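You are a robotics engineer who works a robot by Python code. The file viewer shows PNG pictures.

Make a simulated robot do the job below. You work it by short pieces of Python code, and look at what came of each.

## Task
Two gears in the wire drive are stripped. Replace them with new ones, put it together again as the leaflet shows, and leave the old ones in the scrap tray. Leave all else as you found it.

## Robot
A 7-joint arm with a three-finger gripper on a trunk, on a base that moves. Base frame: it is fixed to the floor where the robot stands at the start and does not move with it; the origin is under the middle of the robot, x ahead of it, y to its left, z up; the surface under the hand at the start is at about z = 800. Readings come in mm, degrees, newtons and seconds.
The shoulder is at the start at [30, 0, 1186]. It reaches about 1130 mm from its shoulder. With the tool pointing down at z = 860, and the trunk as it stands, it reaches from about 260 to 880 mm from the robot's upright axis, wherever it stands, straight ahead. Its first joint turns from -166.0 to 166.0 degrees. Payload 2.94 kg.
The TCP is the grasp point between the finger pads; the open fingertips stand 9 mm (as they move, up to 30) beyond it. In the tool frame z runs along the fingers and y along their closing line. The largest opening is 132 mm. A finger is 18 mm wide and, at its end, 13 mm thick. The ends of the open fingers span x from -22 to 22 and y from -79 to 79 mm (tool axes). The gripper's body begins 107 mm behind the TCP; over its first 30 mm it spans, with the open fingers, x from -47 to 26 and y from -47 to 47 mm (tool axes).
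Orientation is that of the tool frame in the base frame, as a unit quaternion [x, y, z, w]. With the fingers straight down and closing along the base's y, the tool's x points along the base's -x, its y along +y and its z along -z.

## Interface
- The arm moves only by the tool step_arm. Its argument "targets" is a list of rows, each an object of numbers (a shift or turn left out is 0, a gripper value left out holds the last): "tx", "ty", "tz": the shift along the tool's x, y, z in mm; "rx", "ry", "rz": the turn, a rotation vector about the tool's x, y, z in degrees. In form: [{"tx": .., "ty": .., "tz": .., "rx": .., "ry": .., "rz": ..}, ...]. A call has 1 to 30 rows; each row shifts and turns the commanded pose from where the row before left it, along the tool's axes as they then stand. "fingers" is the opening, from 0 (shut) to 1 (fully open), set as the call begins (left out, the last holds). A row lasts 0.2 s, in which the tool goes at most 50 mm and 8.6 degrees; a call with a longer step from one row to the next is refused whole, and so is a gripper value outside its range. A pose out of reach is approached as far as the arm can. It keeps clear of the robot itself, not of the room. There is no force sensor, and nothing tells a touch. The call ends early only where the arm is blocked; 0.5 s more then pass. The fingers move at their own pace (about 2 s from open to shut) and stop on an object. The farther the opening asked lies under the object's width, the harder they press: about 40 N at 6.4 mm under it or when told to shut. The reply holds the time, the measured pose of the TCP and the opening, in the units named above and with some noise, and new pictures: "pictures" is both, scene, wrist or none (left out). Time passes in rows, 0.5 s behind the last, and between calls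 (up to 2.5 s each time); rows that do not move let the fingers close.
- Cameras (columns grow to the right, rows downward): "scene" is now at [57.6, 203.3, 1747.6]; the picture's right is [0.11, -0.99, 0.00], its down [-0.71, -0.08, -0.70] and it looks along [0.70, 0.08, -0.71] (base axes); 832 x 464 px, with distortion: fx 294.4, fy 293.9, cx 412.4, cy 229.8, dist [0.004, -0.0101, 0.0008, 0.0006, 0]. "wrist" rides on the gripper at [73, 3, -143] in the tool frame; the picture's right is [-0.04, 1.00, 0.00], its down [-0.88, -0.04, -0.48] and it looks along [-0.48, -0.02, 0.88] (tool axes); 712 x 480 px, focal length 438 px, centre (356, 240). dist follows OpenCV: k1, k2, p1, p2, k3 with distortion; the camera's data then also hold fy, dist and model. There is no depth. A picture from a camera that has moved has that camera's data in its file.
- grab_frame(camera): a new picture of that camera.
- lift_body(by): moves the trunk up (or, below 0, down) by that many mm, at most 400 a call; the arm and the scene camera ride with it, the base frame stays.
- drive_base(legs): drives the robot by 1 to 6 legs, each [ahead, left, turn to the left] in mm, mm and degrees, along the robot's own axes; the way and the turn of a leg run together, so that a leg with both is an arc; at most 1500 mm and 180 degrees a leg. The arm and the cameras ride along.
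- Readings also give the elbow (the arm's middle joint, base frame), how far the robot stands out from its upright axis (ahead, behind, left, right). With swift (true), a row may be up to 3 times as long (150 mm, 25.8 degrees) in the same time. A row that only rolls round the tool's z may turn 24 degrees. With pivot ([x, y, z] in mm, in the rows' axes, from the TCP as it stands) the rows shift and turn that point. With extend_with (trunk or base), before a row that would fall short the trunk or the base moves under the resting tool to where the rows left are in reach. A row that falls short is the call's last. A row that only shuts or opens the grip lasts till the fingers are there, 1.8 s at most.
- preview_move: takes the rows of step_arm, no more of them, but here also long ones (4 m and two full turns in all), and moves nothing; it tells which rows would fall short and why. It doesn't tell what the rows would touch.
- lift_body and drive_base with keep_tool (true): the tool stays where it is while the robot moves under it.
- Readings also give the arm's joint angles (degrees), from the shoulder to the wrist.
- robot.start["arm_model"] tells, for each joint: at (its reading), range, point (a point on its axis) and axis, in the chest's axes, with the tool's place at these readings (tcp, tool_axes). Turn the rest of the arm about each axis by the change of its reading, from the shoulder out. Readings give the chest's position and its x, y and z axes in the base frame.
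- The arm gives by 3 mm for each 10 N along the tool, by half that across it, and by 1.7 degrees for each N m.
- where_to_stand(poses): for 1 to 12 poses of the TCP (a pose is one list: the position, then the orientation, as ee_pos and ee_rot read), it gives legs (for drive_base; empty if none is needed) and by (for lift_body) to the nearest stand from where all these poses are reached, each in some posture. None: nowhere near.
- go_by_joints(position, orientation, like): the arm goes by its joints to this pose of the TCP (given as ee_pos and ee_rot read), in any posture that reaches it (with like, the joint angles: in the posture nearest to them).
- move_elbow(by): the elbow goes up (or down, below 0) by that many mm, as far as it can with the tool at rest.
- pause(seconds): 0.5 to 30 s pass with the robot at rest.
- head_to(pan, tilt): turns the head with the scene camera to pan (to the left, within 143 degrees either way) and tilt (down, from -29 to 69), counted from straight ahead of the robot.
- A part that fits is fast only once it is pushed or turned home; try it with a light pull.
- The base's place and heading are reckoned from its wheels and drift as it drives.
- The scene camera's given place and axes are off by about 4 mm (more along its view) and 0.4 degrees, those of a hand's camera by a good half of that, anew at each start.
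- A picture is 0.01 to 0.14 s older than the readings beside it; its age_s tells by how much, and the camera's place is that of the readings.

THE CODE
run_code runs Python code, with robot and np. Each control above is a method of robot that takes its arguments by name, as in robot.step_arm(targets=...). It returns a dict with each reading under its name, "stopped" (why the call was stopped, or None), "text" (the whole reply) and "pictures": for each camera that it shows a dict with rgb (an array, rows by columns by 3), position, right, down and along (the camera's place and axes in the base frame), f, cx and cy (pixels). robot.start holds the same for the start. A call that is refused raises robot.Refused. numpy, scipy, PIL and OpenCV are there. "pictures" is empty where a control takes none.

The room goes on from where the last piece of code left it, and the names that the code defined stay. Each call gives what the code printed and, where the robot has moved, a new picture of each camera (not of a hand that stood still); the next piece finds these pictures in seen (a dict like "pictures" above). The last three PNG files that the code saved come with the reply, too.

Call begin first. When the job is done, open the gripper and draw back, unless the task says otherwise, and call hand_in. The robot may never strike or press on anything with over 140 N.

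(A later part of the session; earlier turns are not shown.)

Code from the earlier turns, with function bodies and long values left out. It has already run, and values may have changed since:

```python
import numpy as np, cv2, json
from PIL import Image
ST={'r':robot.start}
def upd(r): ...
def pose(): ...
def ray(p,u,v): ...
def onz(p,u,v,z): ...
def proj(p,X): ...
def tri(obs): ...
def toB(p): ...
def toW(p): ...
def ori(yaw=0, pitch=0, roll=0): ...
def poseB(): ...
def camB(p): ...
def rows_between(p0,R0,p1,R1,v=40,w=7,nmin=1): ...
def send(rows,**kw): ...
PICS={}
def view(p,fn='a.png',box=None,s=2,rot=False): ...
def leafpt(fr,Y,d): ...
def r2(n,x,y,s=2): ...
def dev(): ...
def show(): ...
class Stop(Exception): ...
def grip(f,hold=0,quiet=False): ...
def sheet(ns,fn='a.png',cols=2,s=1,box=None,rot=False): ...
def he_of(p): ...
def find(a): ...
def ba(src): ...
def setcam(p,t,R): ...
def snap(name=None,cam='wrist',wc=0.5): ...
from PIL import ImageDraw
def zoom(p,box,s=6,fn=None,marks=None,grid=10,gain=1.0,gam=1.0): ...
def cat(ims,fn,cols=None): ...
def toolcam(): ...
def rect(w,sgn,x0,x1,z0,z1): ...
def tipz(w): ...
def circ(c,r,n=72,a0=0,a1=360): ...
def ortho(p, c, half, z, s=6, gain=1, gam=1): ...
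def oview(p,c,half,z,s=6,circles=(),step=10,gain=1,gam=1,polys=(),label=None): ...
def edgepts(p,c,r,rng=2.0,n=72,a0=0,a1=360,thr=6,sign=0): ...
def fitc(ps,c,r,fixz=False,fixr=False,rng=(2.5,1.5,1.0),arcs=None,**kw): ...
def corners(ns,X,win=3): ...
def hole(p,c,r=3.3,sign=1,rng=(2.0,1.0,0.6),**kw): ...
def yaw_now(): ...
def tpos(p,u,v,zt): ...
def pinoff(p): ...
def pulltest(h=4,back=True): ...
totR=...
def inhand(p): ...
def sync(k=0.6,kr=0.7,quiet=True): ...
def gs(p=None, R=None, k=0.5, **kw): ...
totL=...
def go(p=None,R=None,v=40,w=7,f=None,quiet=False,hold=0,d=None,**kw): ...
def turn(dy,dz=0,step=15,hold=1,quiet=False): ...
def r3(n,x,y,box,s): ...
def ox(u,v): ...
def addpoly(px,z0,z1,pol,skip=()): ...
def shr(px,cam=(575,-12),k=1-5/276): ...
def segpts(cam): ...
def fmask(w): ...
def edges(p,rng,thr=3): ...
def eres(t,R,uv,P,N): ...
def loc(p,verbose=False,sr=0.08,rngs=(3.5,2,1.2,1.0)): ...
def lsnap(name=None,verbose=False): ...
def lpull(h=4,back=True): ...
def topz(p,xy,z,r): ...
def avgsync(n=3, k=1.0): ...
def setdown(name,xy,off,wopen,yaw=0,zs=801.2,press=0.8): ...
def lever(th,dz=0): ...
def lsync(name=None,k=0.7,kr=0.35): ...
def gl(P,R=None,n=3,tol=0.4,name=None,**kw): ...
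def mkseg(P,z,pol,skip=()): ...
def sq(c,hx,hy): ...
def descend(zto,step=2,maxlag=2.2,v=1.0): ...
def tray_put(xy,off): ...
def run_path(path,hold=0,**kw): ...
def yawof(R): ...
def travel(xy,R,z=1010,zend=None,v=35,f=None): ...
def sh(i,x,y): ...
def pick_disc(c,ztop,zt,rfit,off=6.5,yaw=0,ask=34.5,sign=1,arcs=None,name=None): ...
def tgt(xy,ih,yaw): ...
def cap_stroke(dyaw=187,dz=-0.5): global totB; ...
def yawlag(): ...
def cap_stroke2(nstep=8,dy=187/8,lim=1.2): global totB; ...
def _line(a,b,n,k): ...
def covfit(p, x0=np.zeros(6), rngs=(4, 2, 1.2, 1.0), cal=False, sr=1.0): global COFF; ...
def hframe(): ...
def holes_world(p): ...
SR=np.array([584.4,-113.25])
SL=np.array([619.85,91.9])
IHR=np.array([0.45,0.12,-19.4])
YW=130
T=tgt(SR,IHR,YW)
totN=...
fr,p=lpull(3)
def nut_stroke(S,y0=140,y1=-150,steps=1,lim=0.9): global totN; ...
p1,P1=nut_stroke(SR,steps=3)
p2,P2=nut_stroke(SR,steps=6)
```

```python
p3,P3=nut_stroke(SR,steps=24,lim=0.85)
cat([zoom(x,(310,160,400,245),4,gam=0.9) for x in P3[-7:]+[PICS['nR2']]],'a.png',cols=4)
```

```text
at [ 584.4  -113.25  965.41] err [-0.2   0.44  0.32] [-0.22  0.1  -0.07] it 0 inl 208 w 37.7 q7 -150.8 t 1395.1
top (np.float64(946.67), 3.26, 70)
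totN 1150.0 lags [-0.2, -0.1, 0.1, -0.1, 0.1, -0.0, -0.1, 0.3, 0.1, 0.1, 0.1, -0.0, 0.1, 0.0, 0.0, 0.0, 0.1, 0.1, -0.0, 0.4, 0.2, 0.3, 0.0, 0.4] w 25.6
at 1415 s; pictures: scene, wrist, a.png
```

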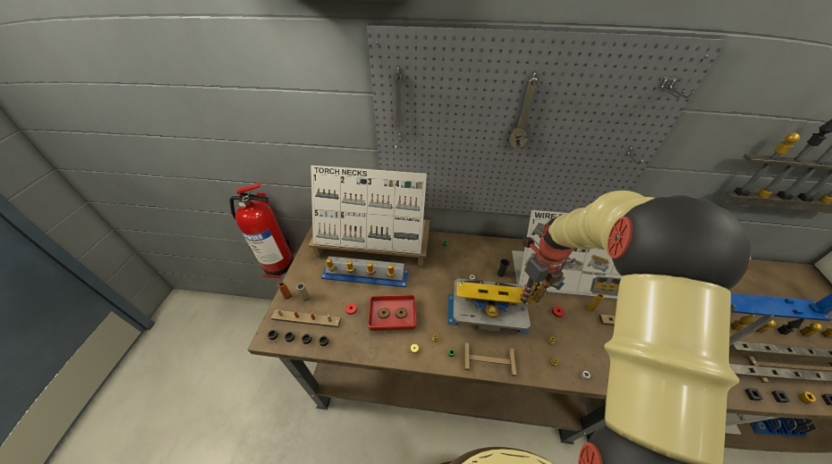

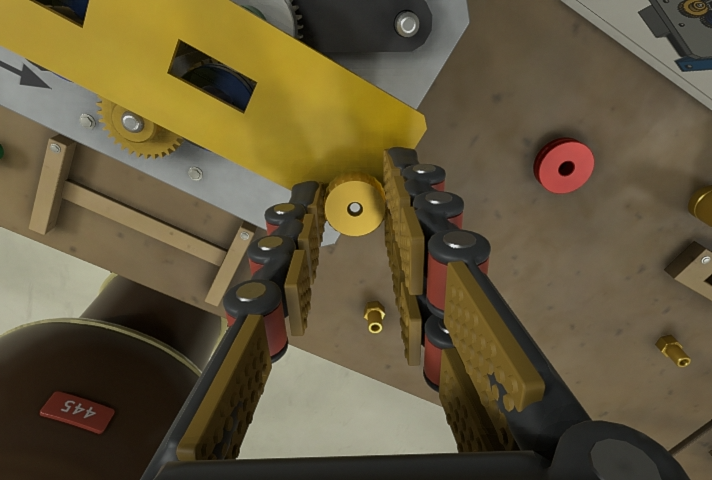

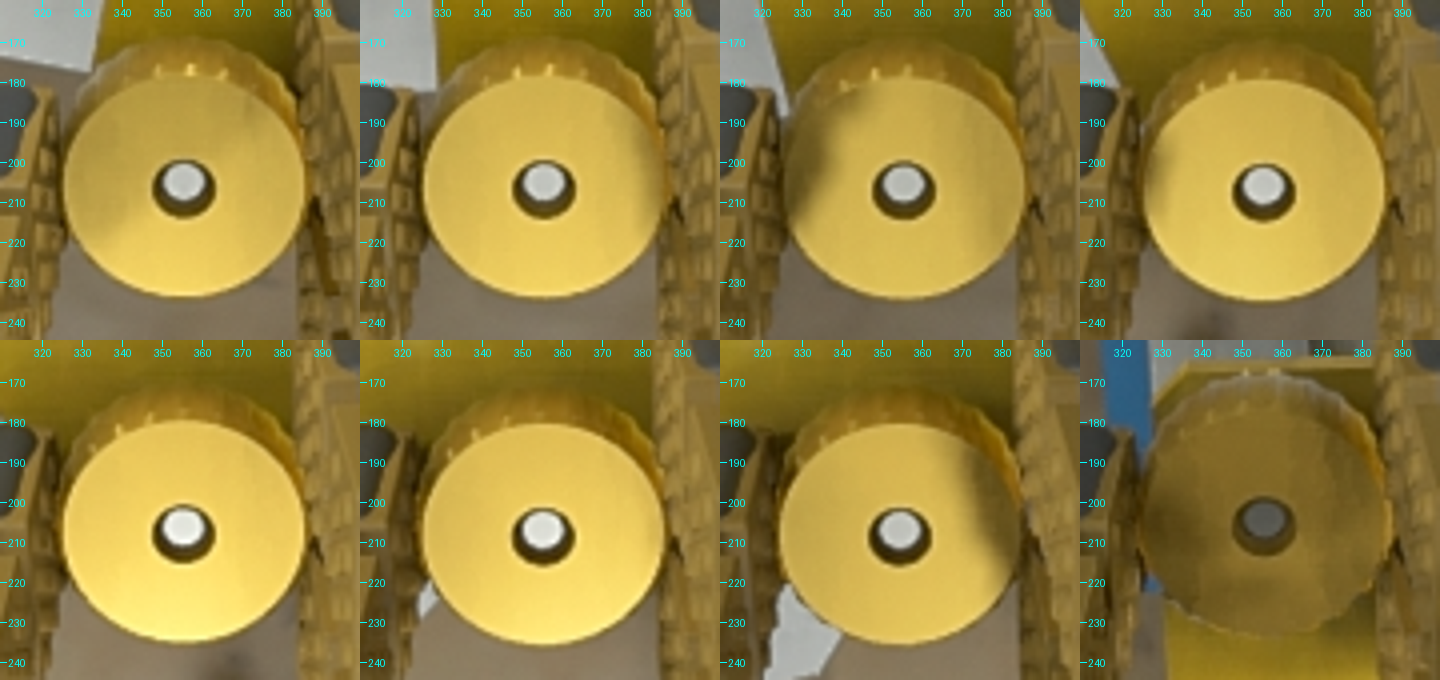

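```python
def tight_test(S,y0=120,n=8,dy=4,ask=18):
    grip(38,hold=1,quiet=True)
    turn(y0-yaw_now(),step=20,quiet=True)
    p=gl([*S,965.0],ori(y0,0),n=2,tol=0.5); print('top',topz(p,S,945.6,3.3))
    grip(ask,hold=2,quiet=True); L=[float(round(yawlag(),1))];P=[snap()]
    for i in range(n):
        turn(-dy,quiet=True); l=yawlag(); L.append(float(round(l,1))); P.append(snap())
        if l>1.6: break
    print(L,ST['r']['width'])
    grip(38,hold=1,quiet=True); turn(y0-yaw_now(),step=20,quiet=True); p2=gl([*S,965.0],ori(y0,0),n=2,tol=0.5); print('top',topz(p2,S,945.6,3.3))
    return p,P,p2
def unwrap(p,S,ztop=945.6):
    c=hole(p,[*S,ztop])[0]; a=np.radians(np.arange(0,360,0.5)); rs=np.linspace(11,15,60)
    X=np.stack([c[0]+rs[:,None]*np.cos(a),c[1]+rs[:,None]*np.sin(a),np.full((60,720),ztop-1)],-1).reshape(-1,3)
    uv=proj(p,X).reshape(60,720,2).astype(np.float32); return Image.fromarray(cv2.remap(p['rgb'],uv[...,0],uv[...,1],cv2.INTER_CUBIC)).resize((1800,120))
a,P,b=tight_test(SR)
cat([unwrap(x,SR) for x in [a]+P+[b]],'a.png',cols=1)
cat([zoom(x,(310,160,400,245),7,gam=0.9) for x in (a,b)],'b.png')
```

```text
at [ 584.4  -113.25  965.  ] err [-0.23  0.38  0.4 ] [-0.02  0.06 -0.04] it 0 inl 209 w 37.7 q7 -131.2 t 1419.7
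top (np.float64(946.99), 3.08, 68)
[-0.2, 0.3, 0.6, 0.4, 0.6, 0.5, 0.7, 0.6, 0.8] 25.5
at [ 584.4  -113.25  965.  ] err [0.41 1.   0.08] [-0.15  0.12  0.12] it 2 inl 206 w 38.4 q7 -131.1 t 1429.8
top (np.float64(947.01), 3.05, 72)
at 1430 s; pictures: scene, wrist, a.png, b.png
```

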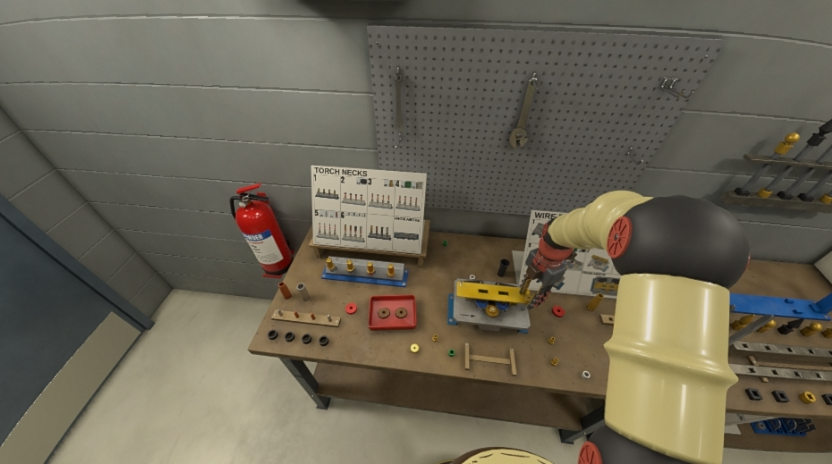

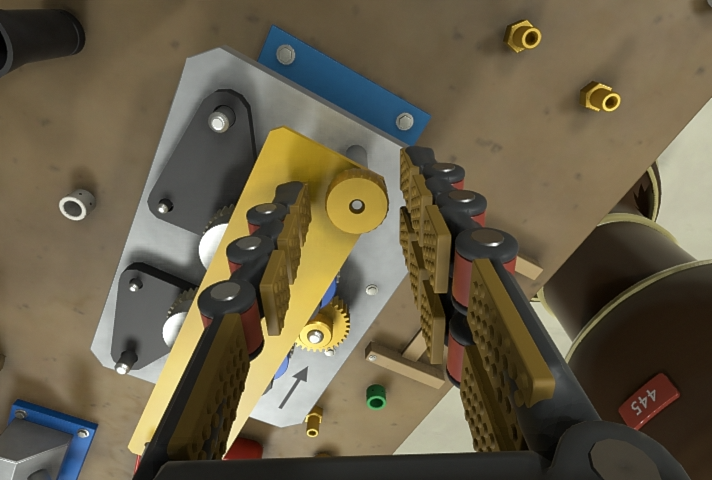

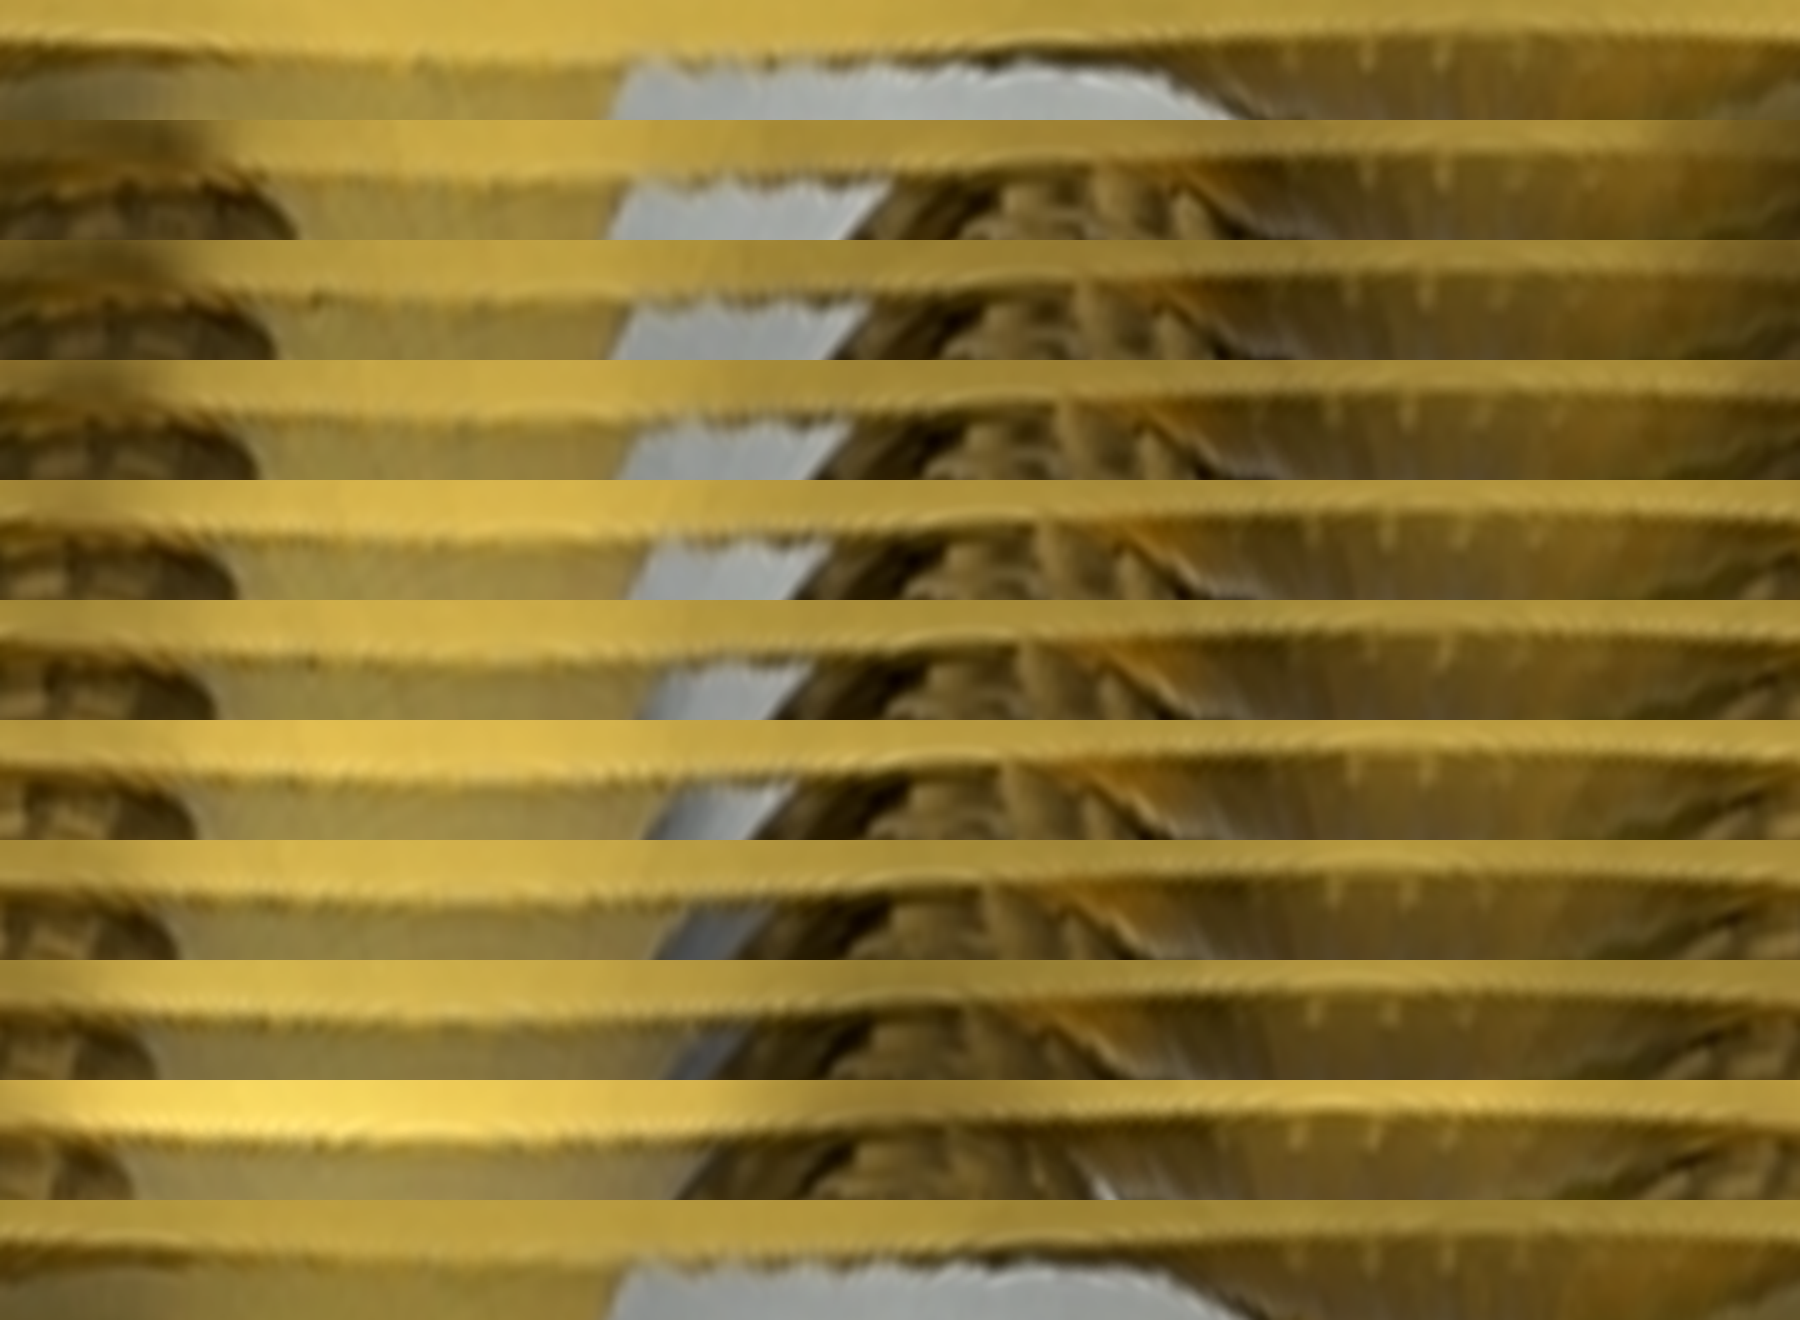

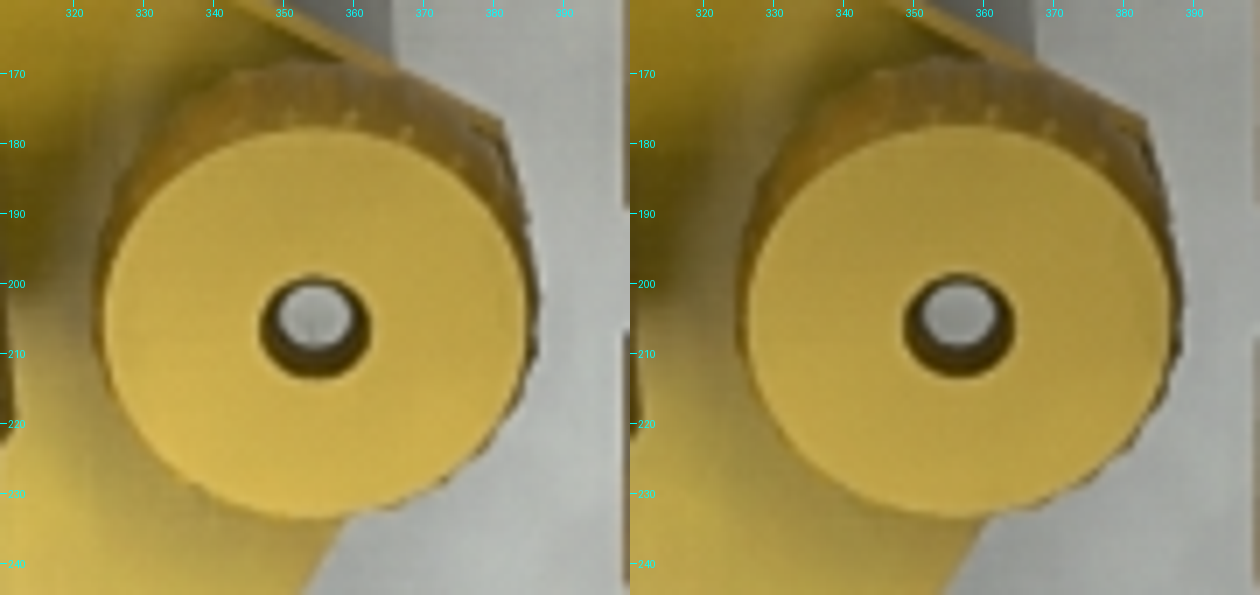

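```python
def tight_test(S,y0=120,n=8,dy=4,ask=18,lim=1.25):
    grip(38,hold=1,quiet=True)
    if abs(y0-yaw_now())>1: turn(y0-yaw_now(),step=20,quiet=True)
    p=gl([*S,965.0],ori(y0,0),n=2,tol=0.5); print('top',topz(p,S,945.6,3.3))
    grip(ask,hold=2,quiet=True); L=[float(round(yawlag(),1))];P=[snap()]
    for i in range(n):
        turn(-dy,quiet=True); l=yawlag(); L.append(float(round(l,1))); P.append(snap())
        if l>lim: break
    print(L,ST['r']['width'])
    grip(38,hold=1,quiet=True); turn(y0-yaw_now(),step=20,quiet=True); p2=gl([*S,965.0],ori(y0,0),n=2,tol=0.5); print('top',topz(p2,S,945.6,3.3))
    return p,P,p2
print(totR,totL)
a,P,b=tight_test(SR)
cat([unwrap(x,SR).crop((1100,0,1800,120)) for x in [a]+P+[b]],'a.png',cols=1)
```

```text
1350 1100
at [ 584.4  -113.25  965.  ] err [-0.32 -0.33 -0.08] [-0.11  0.17  0.13] it 1 inl 210 w 38.4 q7 -131.3 t 1431.9
top (np.float64(946.78), 3.05, 67)
[0.2, 0.6, 0.5, 0.6, 0.5, 0.7, 0.5, 0.6, 0.4] 25.6
at [ 584.4  -113.25  965.  ] err [-0.09  0.26 -0.13] [-0.14  0.01 -0.19] it 1 inl 209 w 38.1 q7 -130.9 t 1441.5
top (np.float64(947.02), 3.04, 69)
at 1442 s; pictures: scene, wrist, a.png
```

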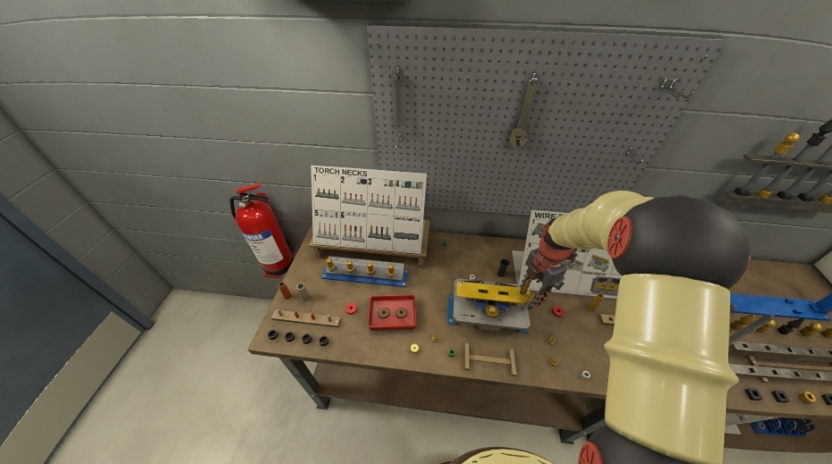

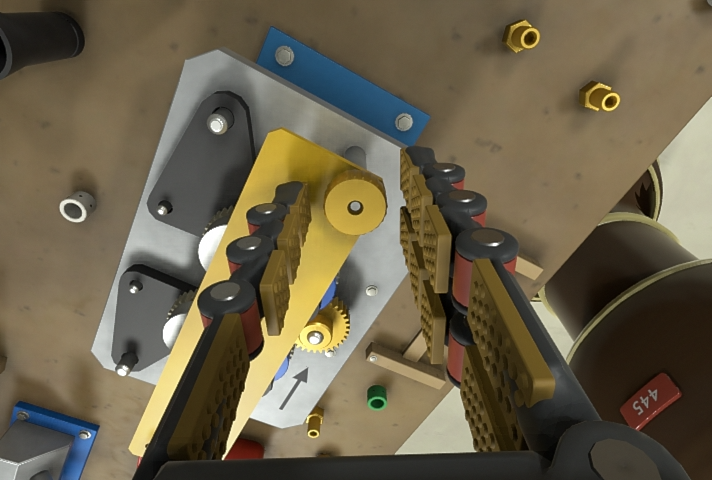

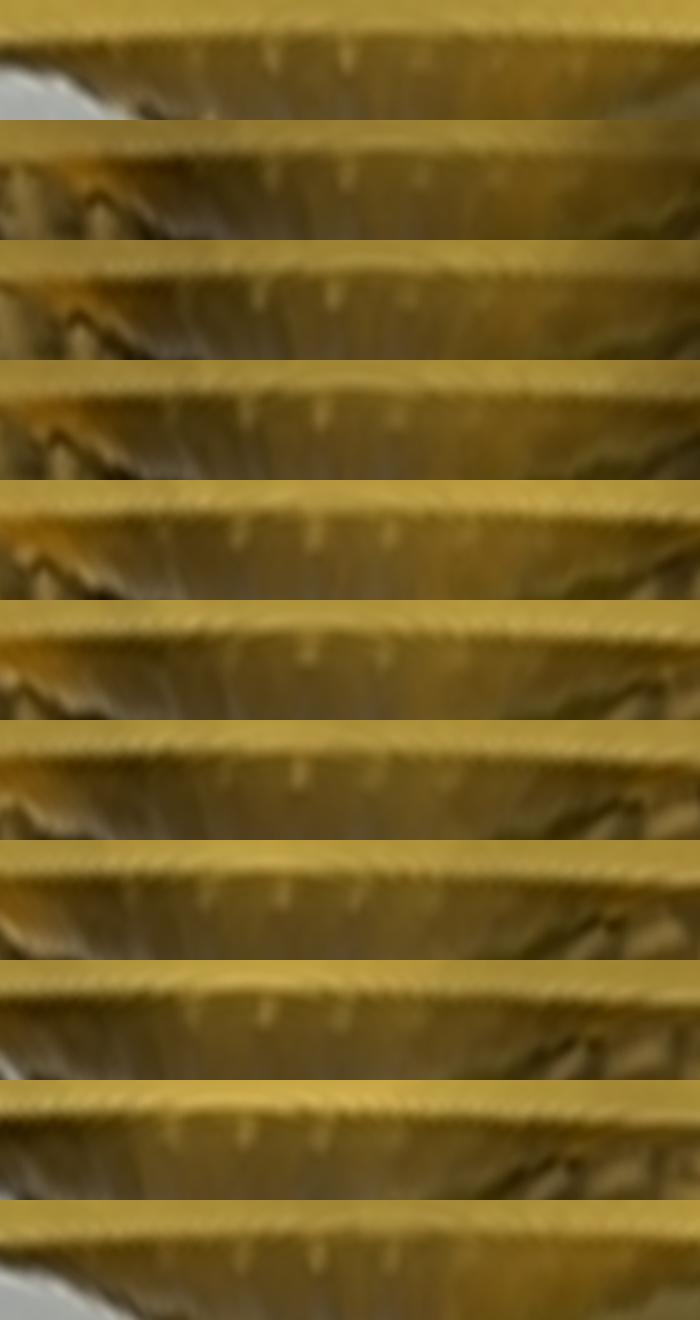

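```python
def depth(p,S,ztop,show_=None):
    c=fitc([p],[*S,ztop],3.3,fixz=True,rng=(1.5,0.8,0.5),sign=1,arcs=[(0,360)])
    a=ortho(p,c[0],4.5,ztop,20).astype(float); return c,a
turn(0-yaw_now(),step=20,quiet=True)
p=gl([*SR,965.0],ori(0,0),n=2,tol=0.4,name='nr_c')
ims=[]
for n in ['nR0','nR1','nR2','nRt20','nRt60','nr_c']:
    q=PICS[n]
    if 'T0' not in q: loc(q)
    c,a=depth(q,SR,945.8); print(n,q['T'][0].round(1),c)
    a=(a-a.min())/(a.max()-a.min()); im=Image.fromarray((a**0.7*255).astype(np.uint8)).resize((360,360),Image.BICUBIC); D=ImageDraw.Draw(im)
    for k in range(1,9): D.line([170,k*40,190,k*40],fill=(0,255,255))
    D.text((4,4),n,fill=(255,255,255)); ims.append(im)
cat(ims,'a.png',cols=3)
```

```text
at [ 584.4  -113.25  965.  ] err [ 1.13 -0.43  0.26] [ 0.02  0.22 -0.08] it 2 inl 171 w 38.1 q7 -11.1 t 1445.7
nR0 [ 583.3 -111.5  989.5] (array([ 584.69, -113.31,  945.8 ]), 3.3, 72, 0.04)
nR1 [ 586.8 -115.4  963.7] (array([ 584.6 , -113.34,  945.8 ]), 3.32, 72, 0.06)
nR2 [ 585.7 -113.7  963.9] (array([ 584.69, -113.32,  945.8 ]), 3.32, 72, 0.05)
nRt20 [ 585.6 -113.1  964.2] (array([ 584.79, -113.04,  945.8 ]), 3.33, 72, 0.07)
nRt60 [ 585.3 -112.6  964.3] (array([ 584.65, -113.06,  945.8 ]), 3.31, 72, 0.07)
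nr_c [ 585.5 -113.7  965.3] (array([ 584.57, -113.45,  945.8 ]), 3.3, 72, 0.04)
at 1446 s; pictures: scene, wrist, a.png
```

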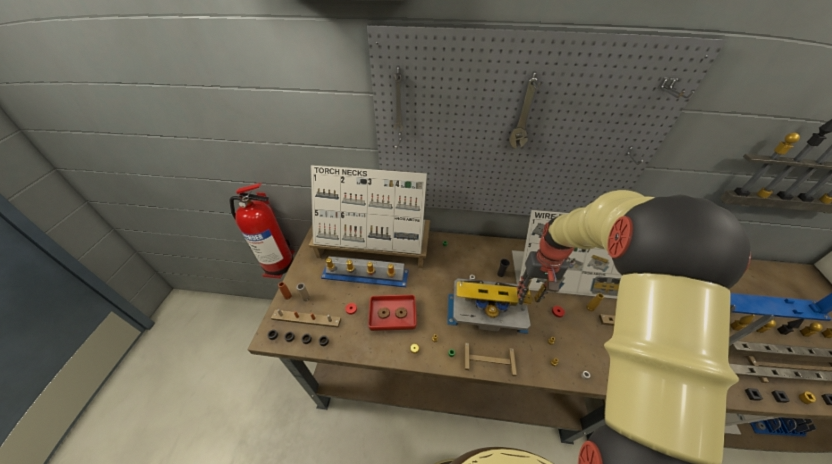

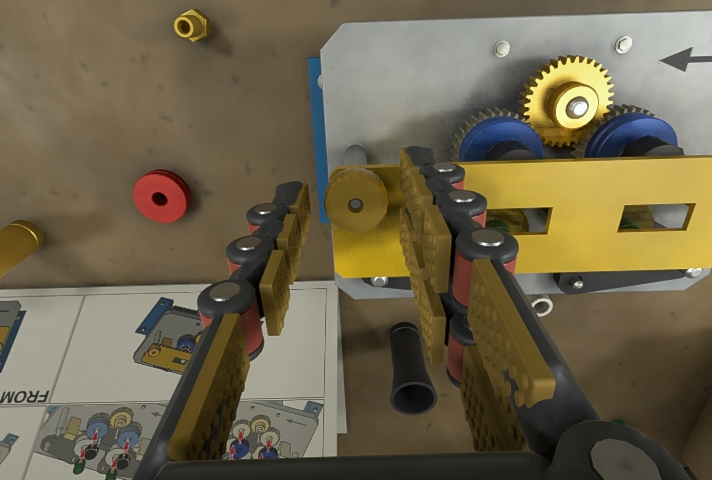

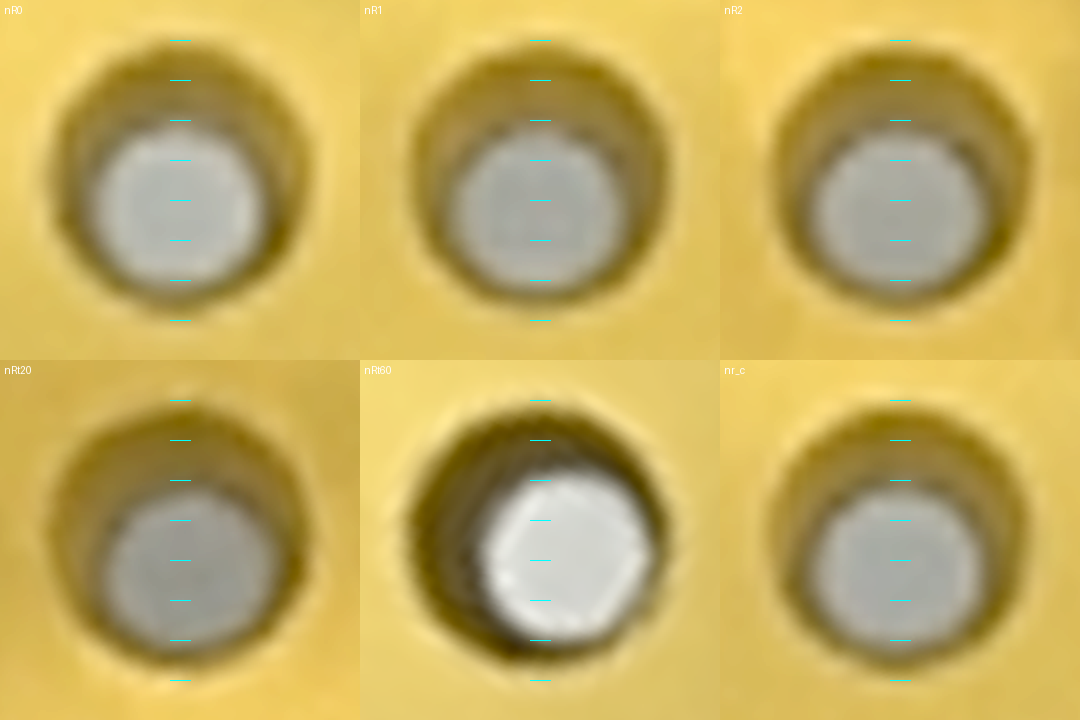

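```python
go(d=[0,0,45],v=10,quiet=True)
travel((445,226),ori(0,0),f=40,zend=866); print(avgsync(2))
p=snap('nl_a',wc=0.7); f=hole(p,[445,226,813.7],rng=(3,1.5,0.8)); print(f, hole(PICS['pkL'],[445,226,813.7],rng=(3,1.5,0.8)))
zoom(p,(280,110,440,250),5,'a.png',marks=[proj(p,circ(f[0],f[1])),proj(p,circ(f[0],13))])
```

```text
[ 0.56 -0.9   1.16]
(array([446.58, 227.9 , 813.7 ]), 3.21, 72, 0.05) (array([446.67, 227.86, 813.7 ]), 3.22, 72, 0.05)
at 1454 s; pictures: scene, wrist, a.png
```

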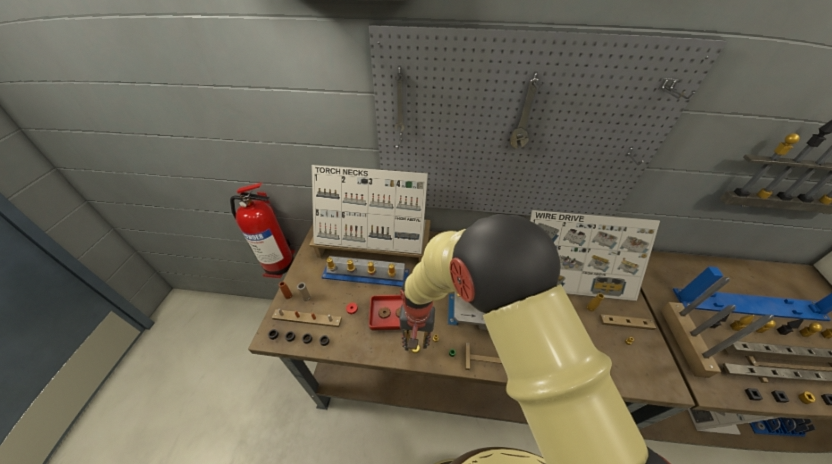

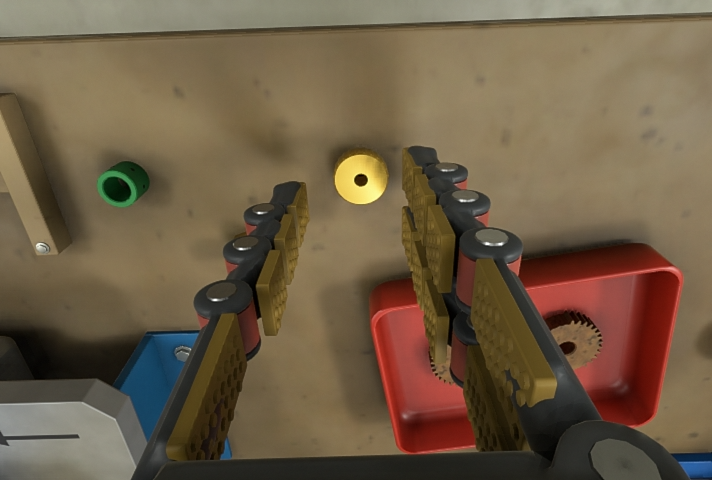

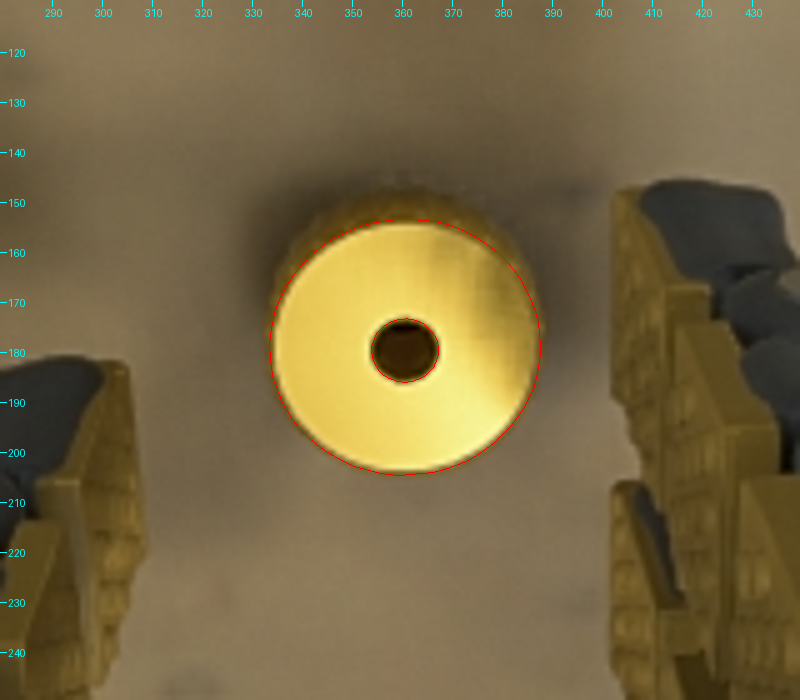

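```python
IHL=pick_disc((446.6,227.7),813.7,833.2,3.3,off=0,ask=21,sign=1,name='nLheld2')
```

```text
z 855.2 dz 0.4 (array([446.25, 228.05, 813.7 ]), 3.21, 72, 0.04)
 z 841.2 dz 0.8 (array([446.32, 226.92, 813.7 ]), 3.21, 72, 0.04)
 z 833.2 dz -0.2 (array([446.2 , 226.74, 813.7 ]), 3.24, 72, 0.04)
t 1460.0 cmd [446.3 226.8 833.2] [ 0. -0. -0.] dev [1.1 1.  0. ] [-0.   0.2 -0.3] w 25.9 q [-29.2, 16.4, 44.3, 97.0, 0.3, 22.3, 28.9] trunk -246.0
in hand (array([ -0.13,   0.25, -19.39]), 3.3, 72, 0.05) w 25.9
at 1462 s; pictures: scene, wrist, a.png
```

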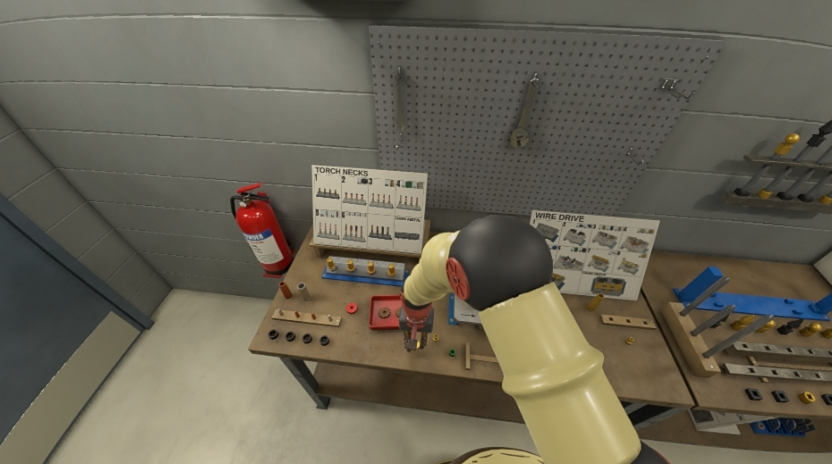

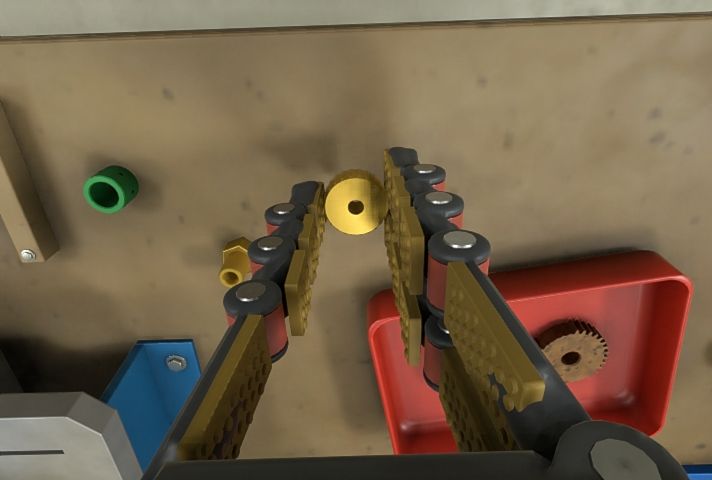

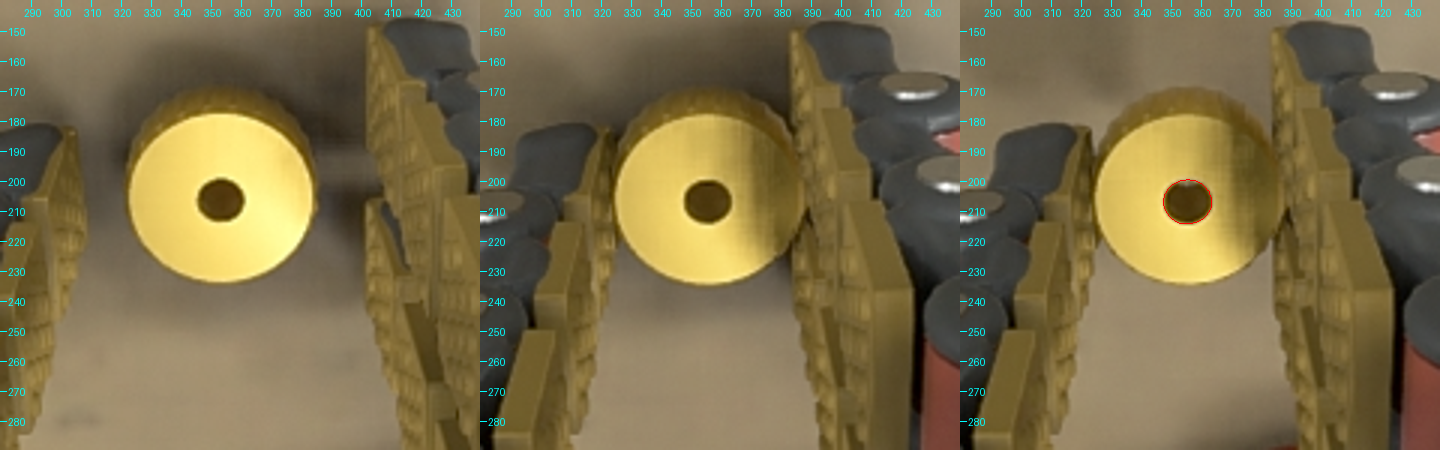

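```python
YW=120
T=tgt(SL,IHL,YW)
travel(T,ori(YW,0),z=1005); print(avgsync(2))
p=gl([*T,985],ori(YW,0),n=2,v=8)
p=gl([*T,977.5],ori(YW,0),n=4,tol=0.3,v=4,name='nl_b')
print(hole(inhand(p),IHL))
p=descend(966,step=1.5,maxlag=2.4)
print(hole(inhand(p),IHL))
cat([zoom(x,(290,140,420,260),5,gam=0.8) for x in (PICS['nl_b'],p)],'a.png')
```

```text
[ 0.15  1.31 -0.17]
at [620.01  92.14 985.  ] err [-0.05  0.    0.65] [-0.08  0.11  0.28] it 2 inl 145 w 25.9 q7 -110.9 t 1471.3
at [620.01  92.14 977.5 ] err [-0.67 -0.43 -0.34] [-0.05 -0.33 -0.28] it 4 inl 140 w 25.9 q7 -110.4 t 1475.4
(array([ -0.07,   0.27, -19.39]), 3.31, 66, 0.02)
 z cmd 976.0 true 977.03 lag [ 0.06 -0.62  1.06] rd 0.2
 z cmd 974.5 true 974.72 lag [-0.36 -0.2   0.25] rd -0.3
 z cmd 973.0 true 972.28 lag [ 0.08  0.   -0.69] rd -1.8
 z cmd 971.5 true 972.65 lag [ 0.19 -0.27  1.18] rd -0.6
 z cmd 970.0 true 970.51 lag [-0.14 -0.14  0.55] rd 0.2
 z cmd 968.5 true 968.73 lag [ 0.19 -0.1   0.26] rd -1.0
 z cmd 967.0 true 967.36 lag [0.06 0.09 0.39] rd -0.7
 z cmd 966.0 true 967.12 lag [0.11 0.23 1.15] rd 0.3
(array([  0.13,   0.27, -19.39]), 3.27, 72, 0.05)
at 1481 s; pictures: scene, wrist, a.png
```

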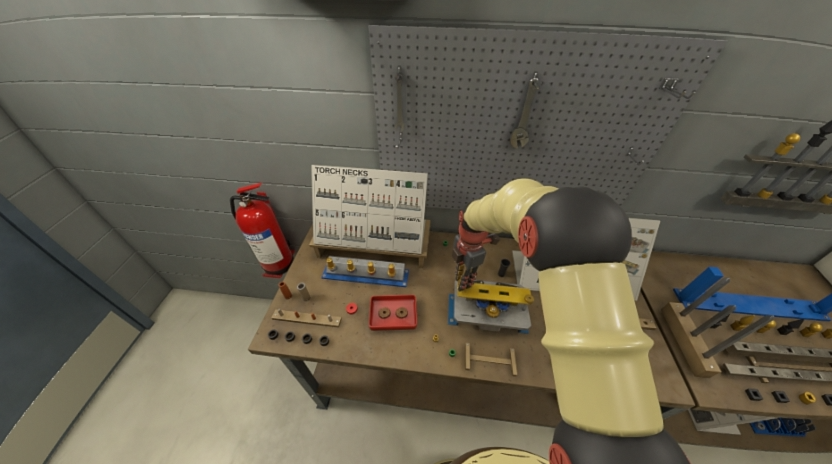

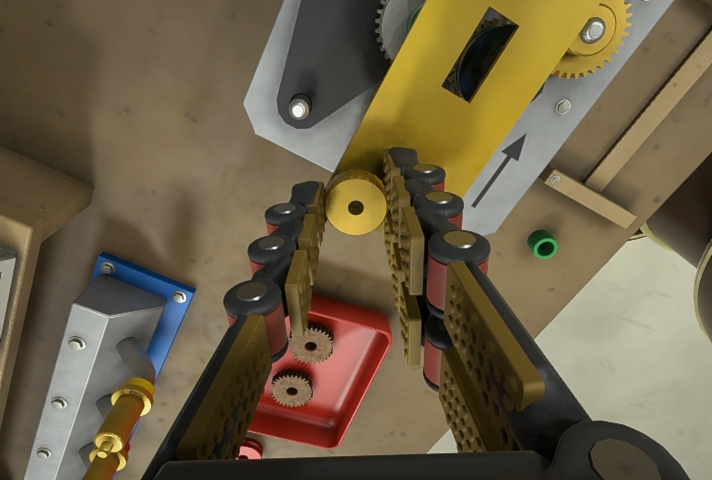

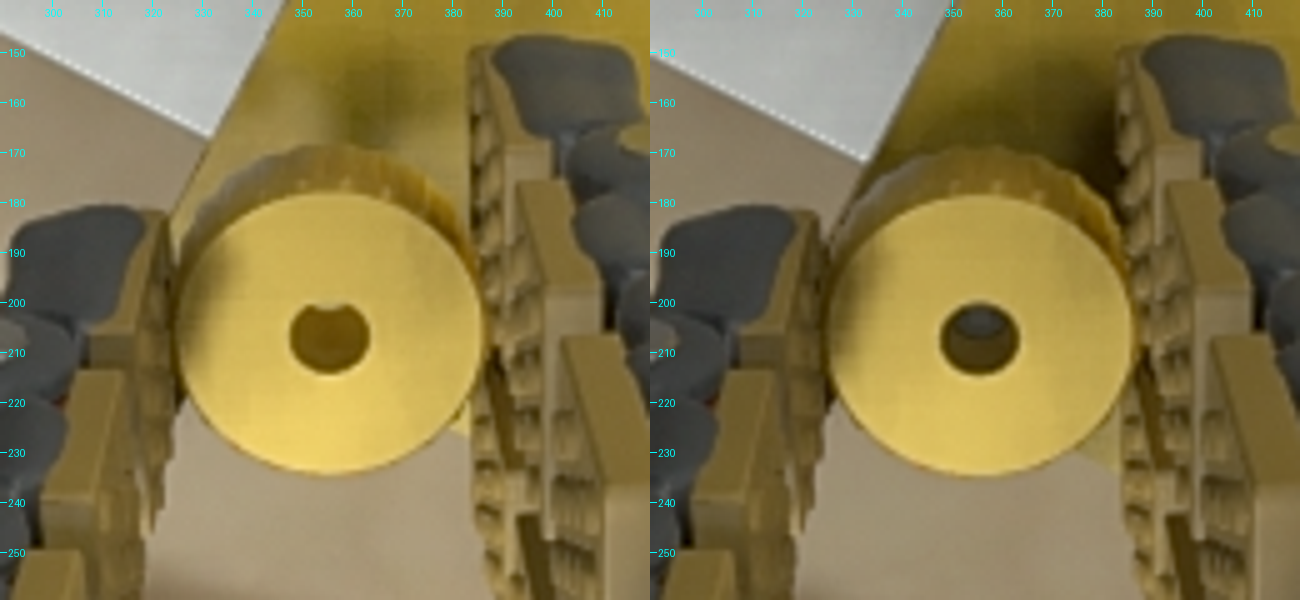

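```python
go([619.95,92.1,965.2],hold=1,quiet=True); p=lsnap(); print(p['T'][0].round(2))
totN=0
for i in range(4):
    turn(-67.5,-0.15,quiet=True); totN+=67.5; p=lsnap(); print(totN,p['T'][0].round(2),p['ninl'],'lag',round(yawlag(),1),hole(inhand(p),IHL)[0].round(2))
go(d=[0,0,2],quiet=True,hold=1)
fr,p=lpull(3); show()
```

```text
[620.05  92.45 966.95]
67.5 [620.46  91.52 966.67] 102 lag -0.1 [  0.12   0.29 -19.39]
135.0 [620.44  90.8  965.25] 143 lag -0.1 [  0.18   0.29 -19.39]
202.5 [619.42  90.77 965.69] 162 lag -0.4 [  0.31   0.33 -19.39]
270.0 [618.88  91.66 965.41] 121 lag -0.3 [  0.32   0.33 -19.39]
pull 3 rose -0.14
t 1492.2 cmd [620.   92.1 966.8] [-150.    0.   -0.] dev [-1.4  2.3 -1.3] [-0.   0.1 -0.3] w 25.7 q [-9.6, 19.1, 31.5, 84.8, 0.0, 44.3, 159.6] trunk -246.0
at 1492 s; pictures: scene, wrist
```

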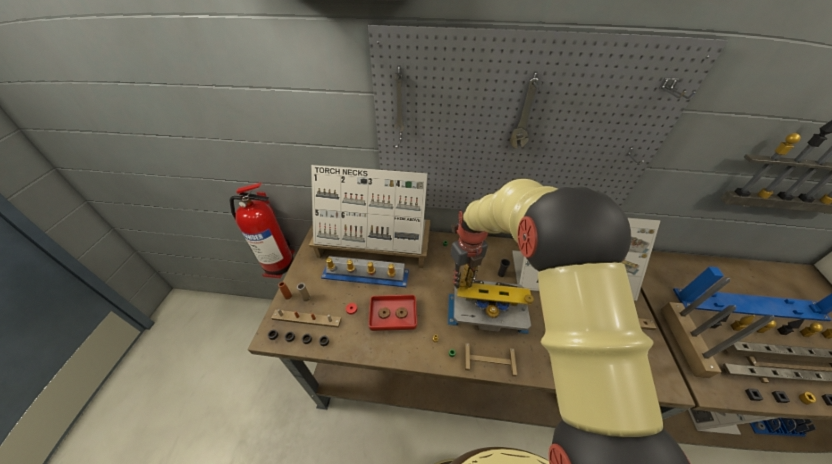

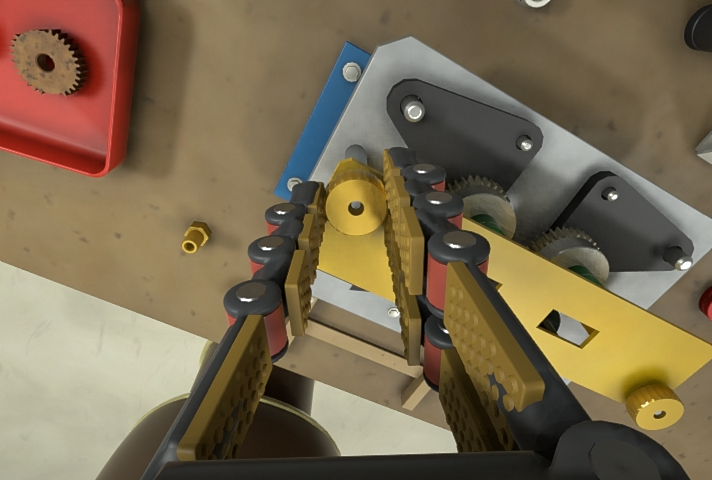

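```python
p1,P1=nut_stroke(SL,y0=130,steps=3)
p2,P2=nut_stroke(SL,y0=130,steps=4)
p3,P3=nut_stroke(SL,y0=130,steps=20,lim=0.85)
cat([zoom(x,(310,160,400,245),4,gam=0.9) for x in [p1,p2,p3]+P3[-5:]],'a.png',cols=4)
```

```text
at [619.85  91.9  967.05] err [0.22 0.09 0.07] [-0.06 -0.11 -0.18] it 1 inl 106 w 37.5 q7 -120.5 t 1498.3
top (np.float64(948.25), 3.28, 72)
totN 550.0 lags [-0.4, -0.2, -0.0] w 25.7
at [619.85  91.9  966.27] err [0.48 0.29 0.32] [-0.17 -0.3  -0.14] it 1 inl 114 w 37.3 q7 -120.3 t 1514.3
top (np.float64(947.08), 3.29, 72)
totN 830.0 lags [-0.3, -0.5, 0.0, -0.0] w 25.5
at [619.85  91.9  965.49] err [ 0.35 -0.36  0.05] [ 0.27  0.23 -0.06] it 1 inl 113 w 38.0 q7 -121.1 t 1530.7
top (np.float64(946.21), 3.33, 70)
totN 1110.0 lags [-0.1, 0.2, 0.3, 0.0, -0.0, 0.1, -0.1, -0.1, 0.3, 0.1, -0.1, -0.1, 0.0, -0.1, -0.0, 0.2, -0.2, 0.1, 0.1, 0.3] w 25.5
at 1547 s; pictures: scene, wrist, a.png
```

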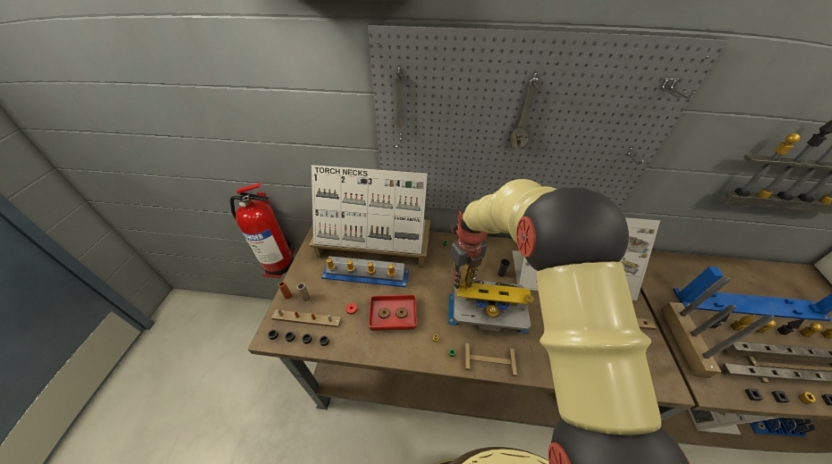

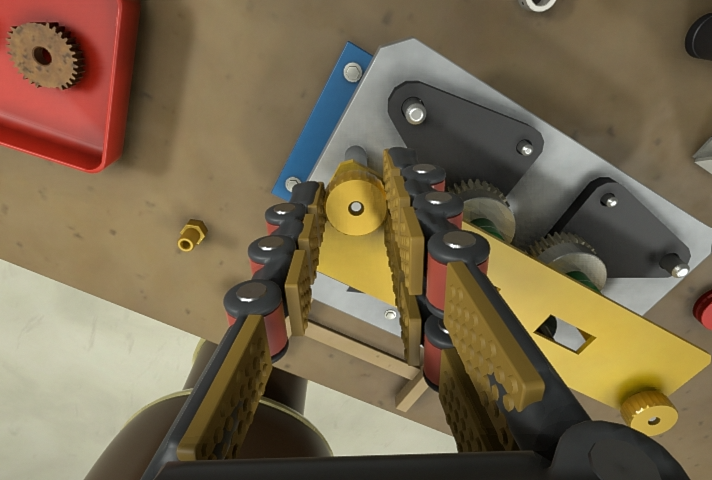

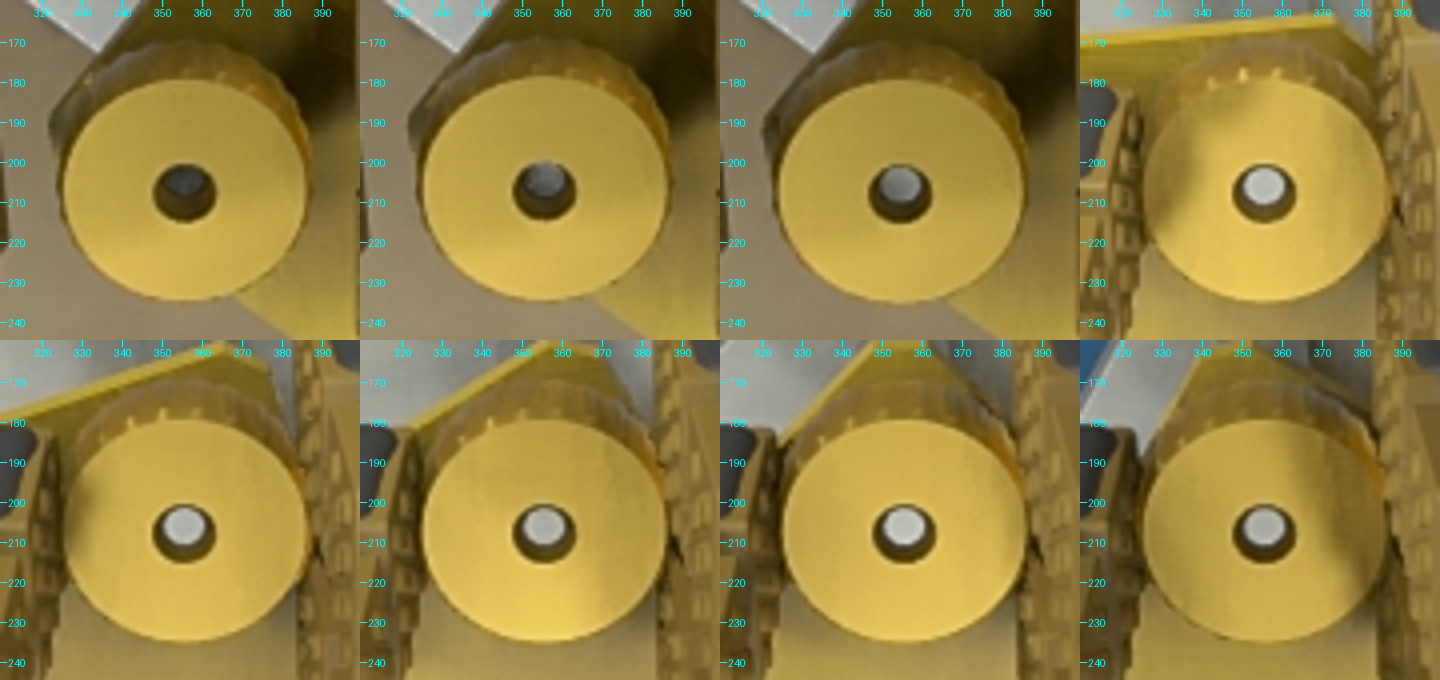

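```python
a,P,b=tight_test(SL,n=14,dy=5,lim=1.1)
cat([unwrap(x,SL).crop((1100,0,1800,100)) for x in [a]+P+[b]],'a.png',cols=1)
```

```text
at [619.85  91.9  965.  ] err [-0.01  0.26  0.04] [-0.24  0.07 -0.09] it 1 inl 125 w 37.5 q7 -110.4 t 1553.3
top (np.float64(946.51), 3.05, 68)
[-0.2, 0.7, 0.5, 0.6, 0.7, 0.8, 0.9, 0.4, 0.6, 0.7, 0.5, 0.5, 0.8, 0.5, 0.7] 25.5
at [619.85  91.9  965.  ] err [-0.06  0.13 -0.13] [-0.15  0.12  0.07] it 0 inl 129 w 37.5 q7 -110.7 t 1565.9
top (np.float64(946.7), 2.97, 70)
at 1566 s; pictures: scene, wrist, a.png
```

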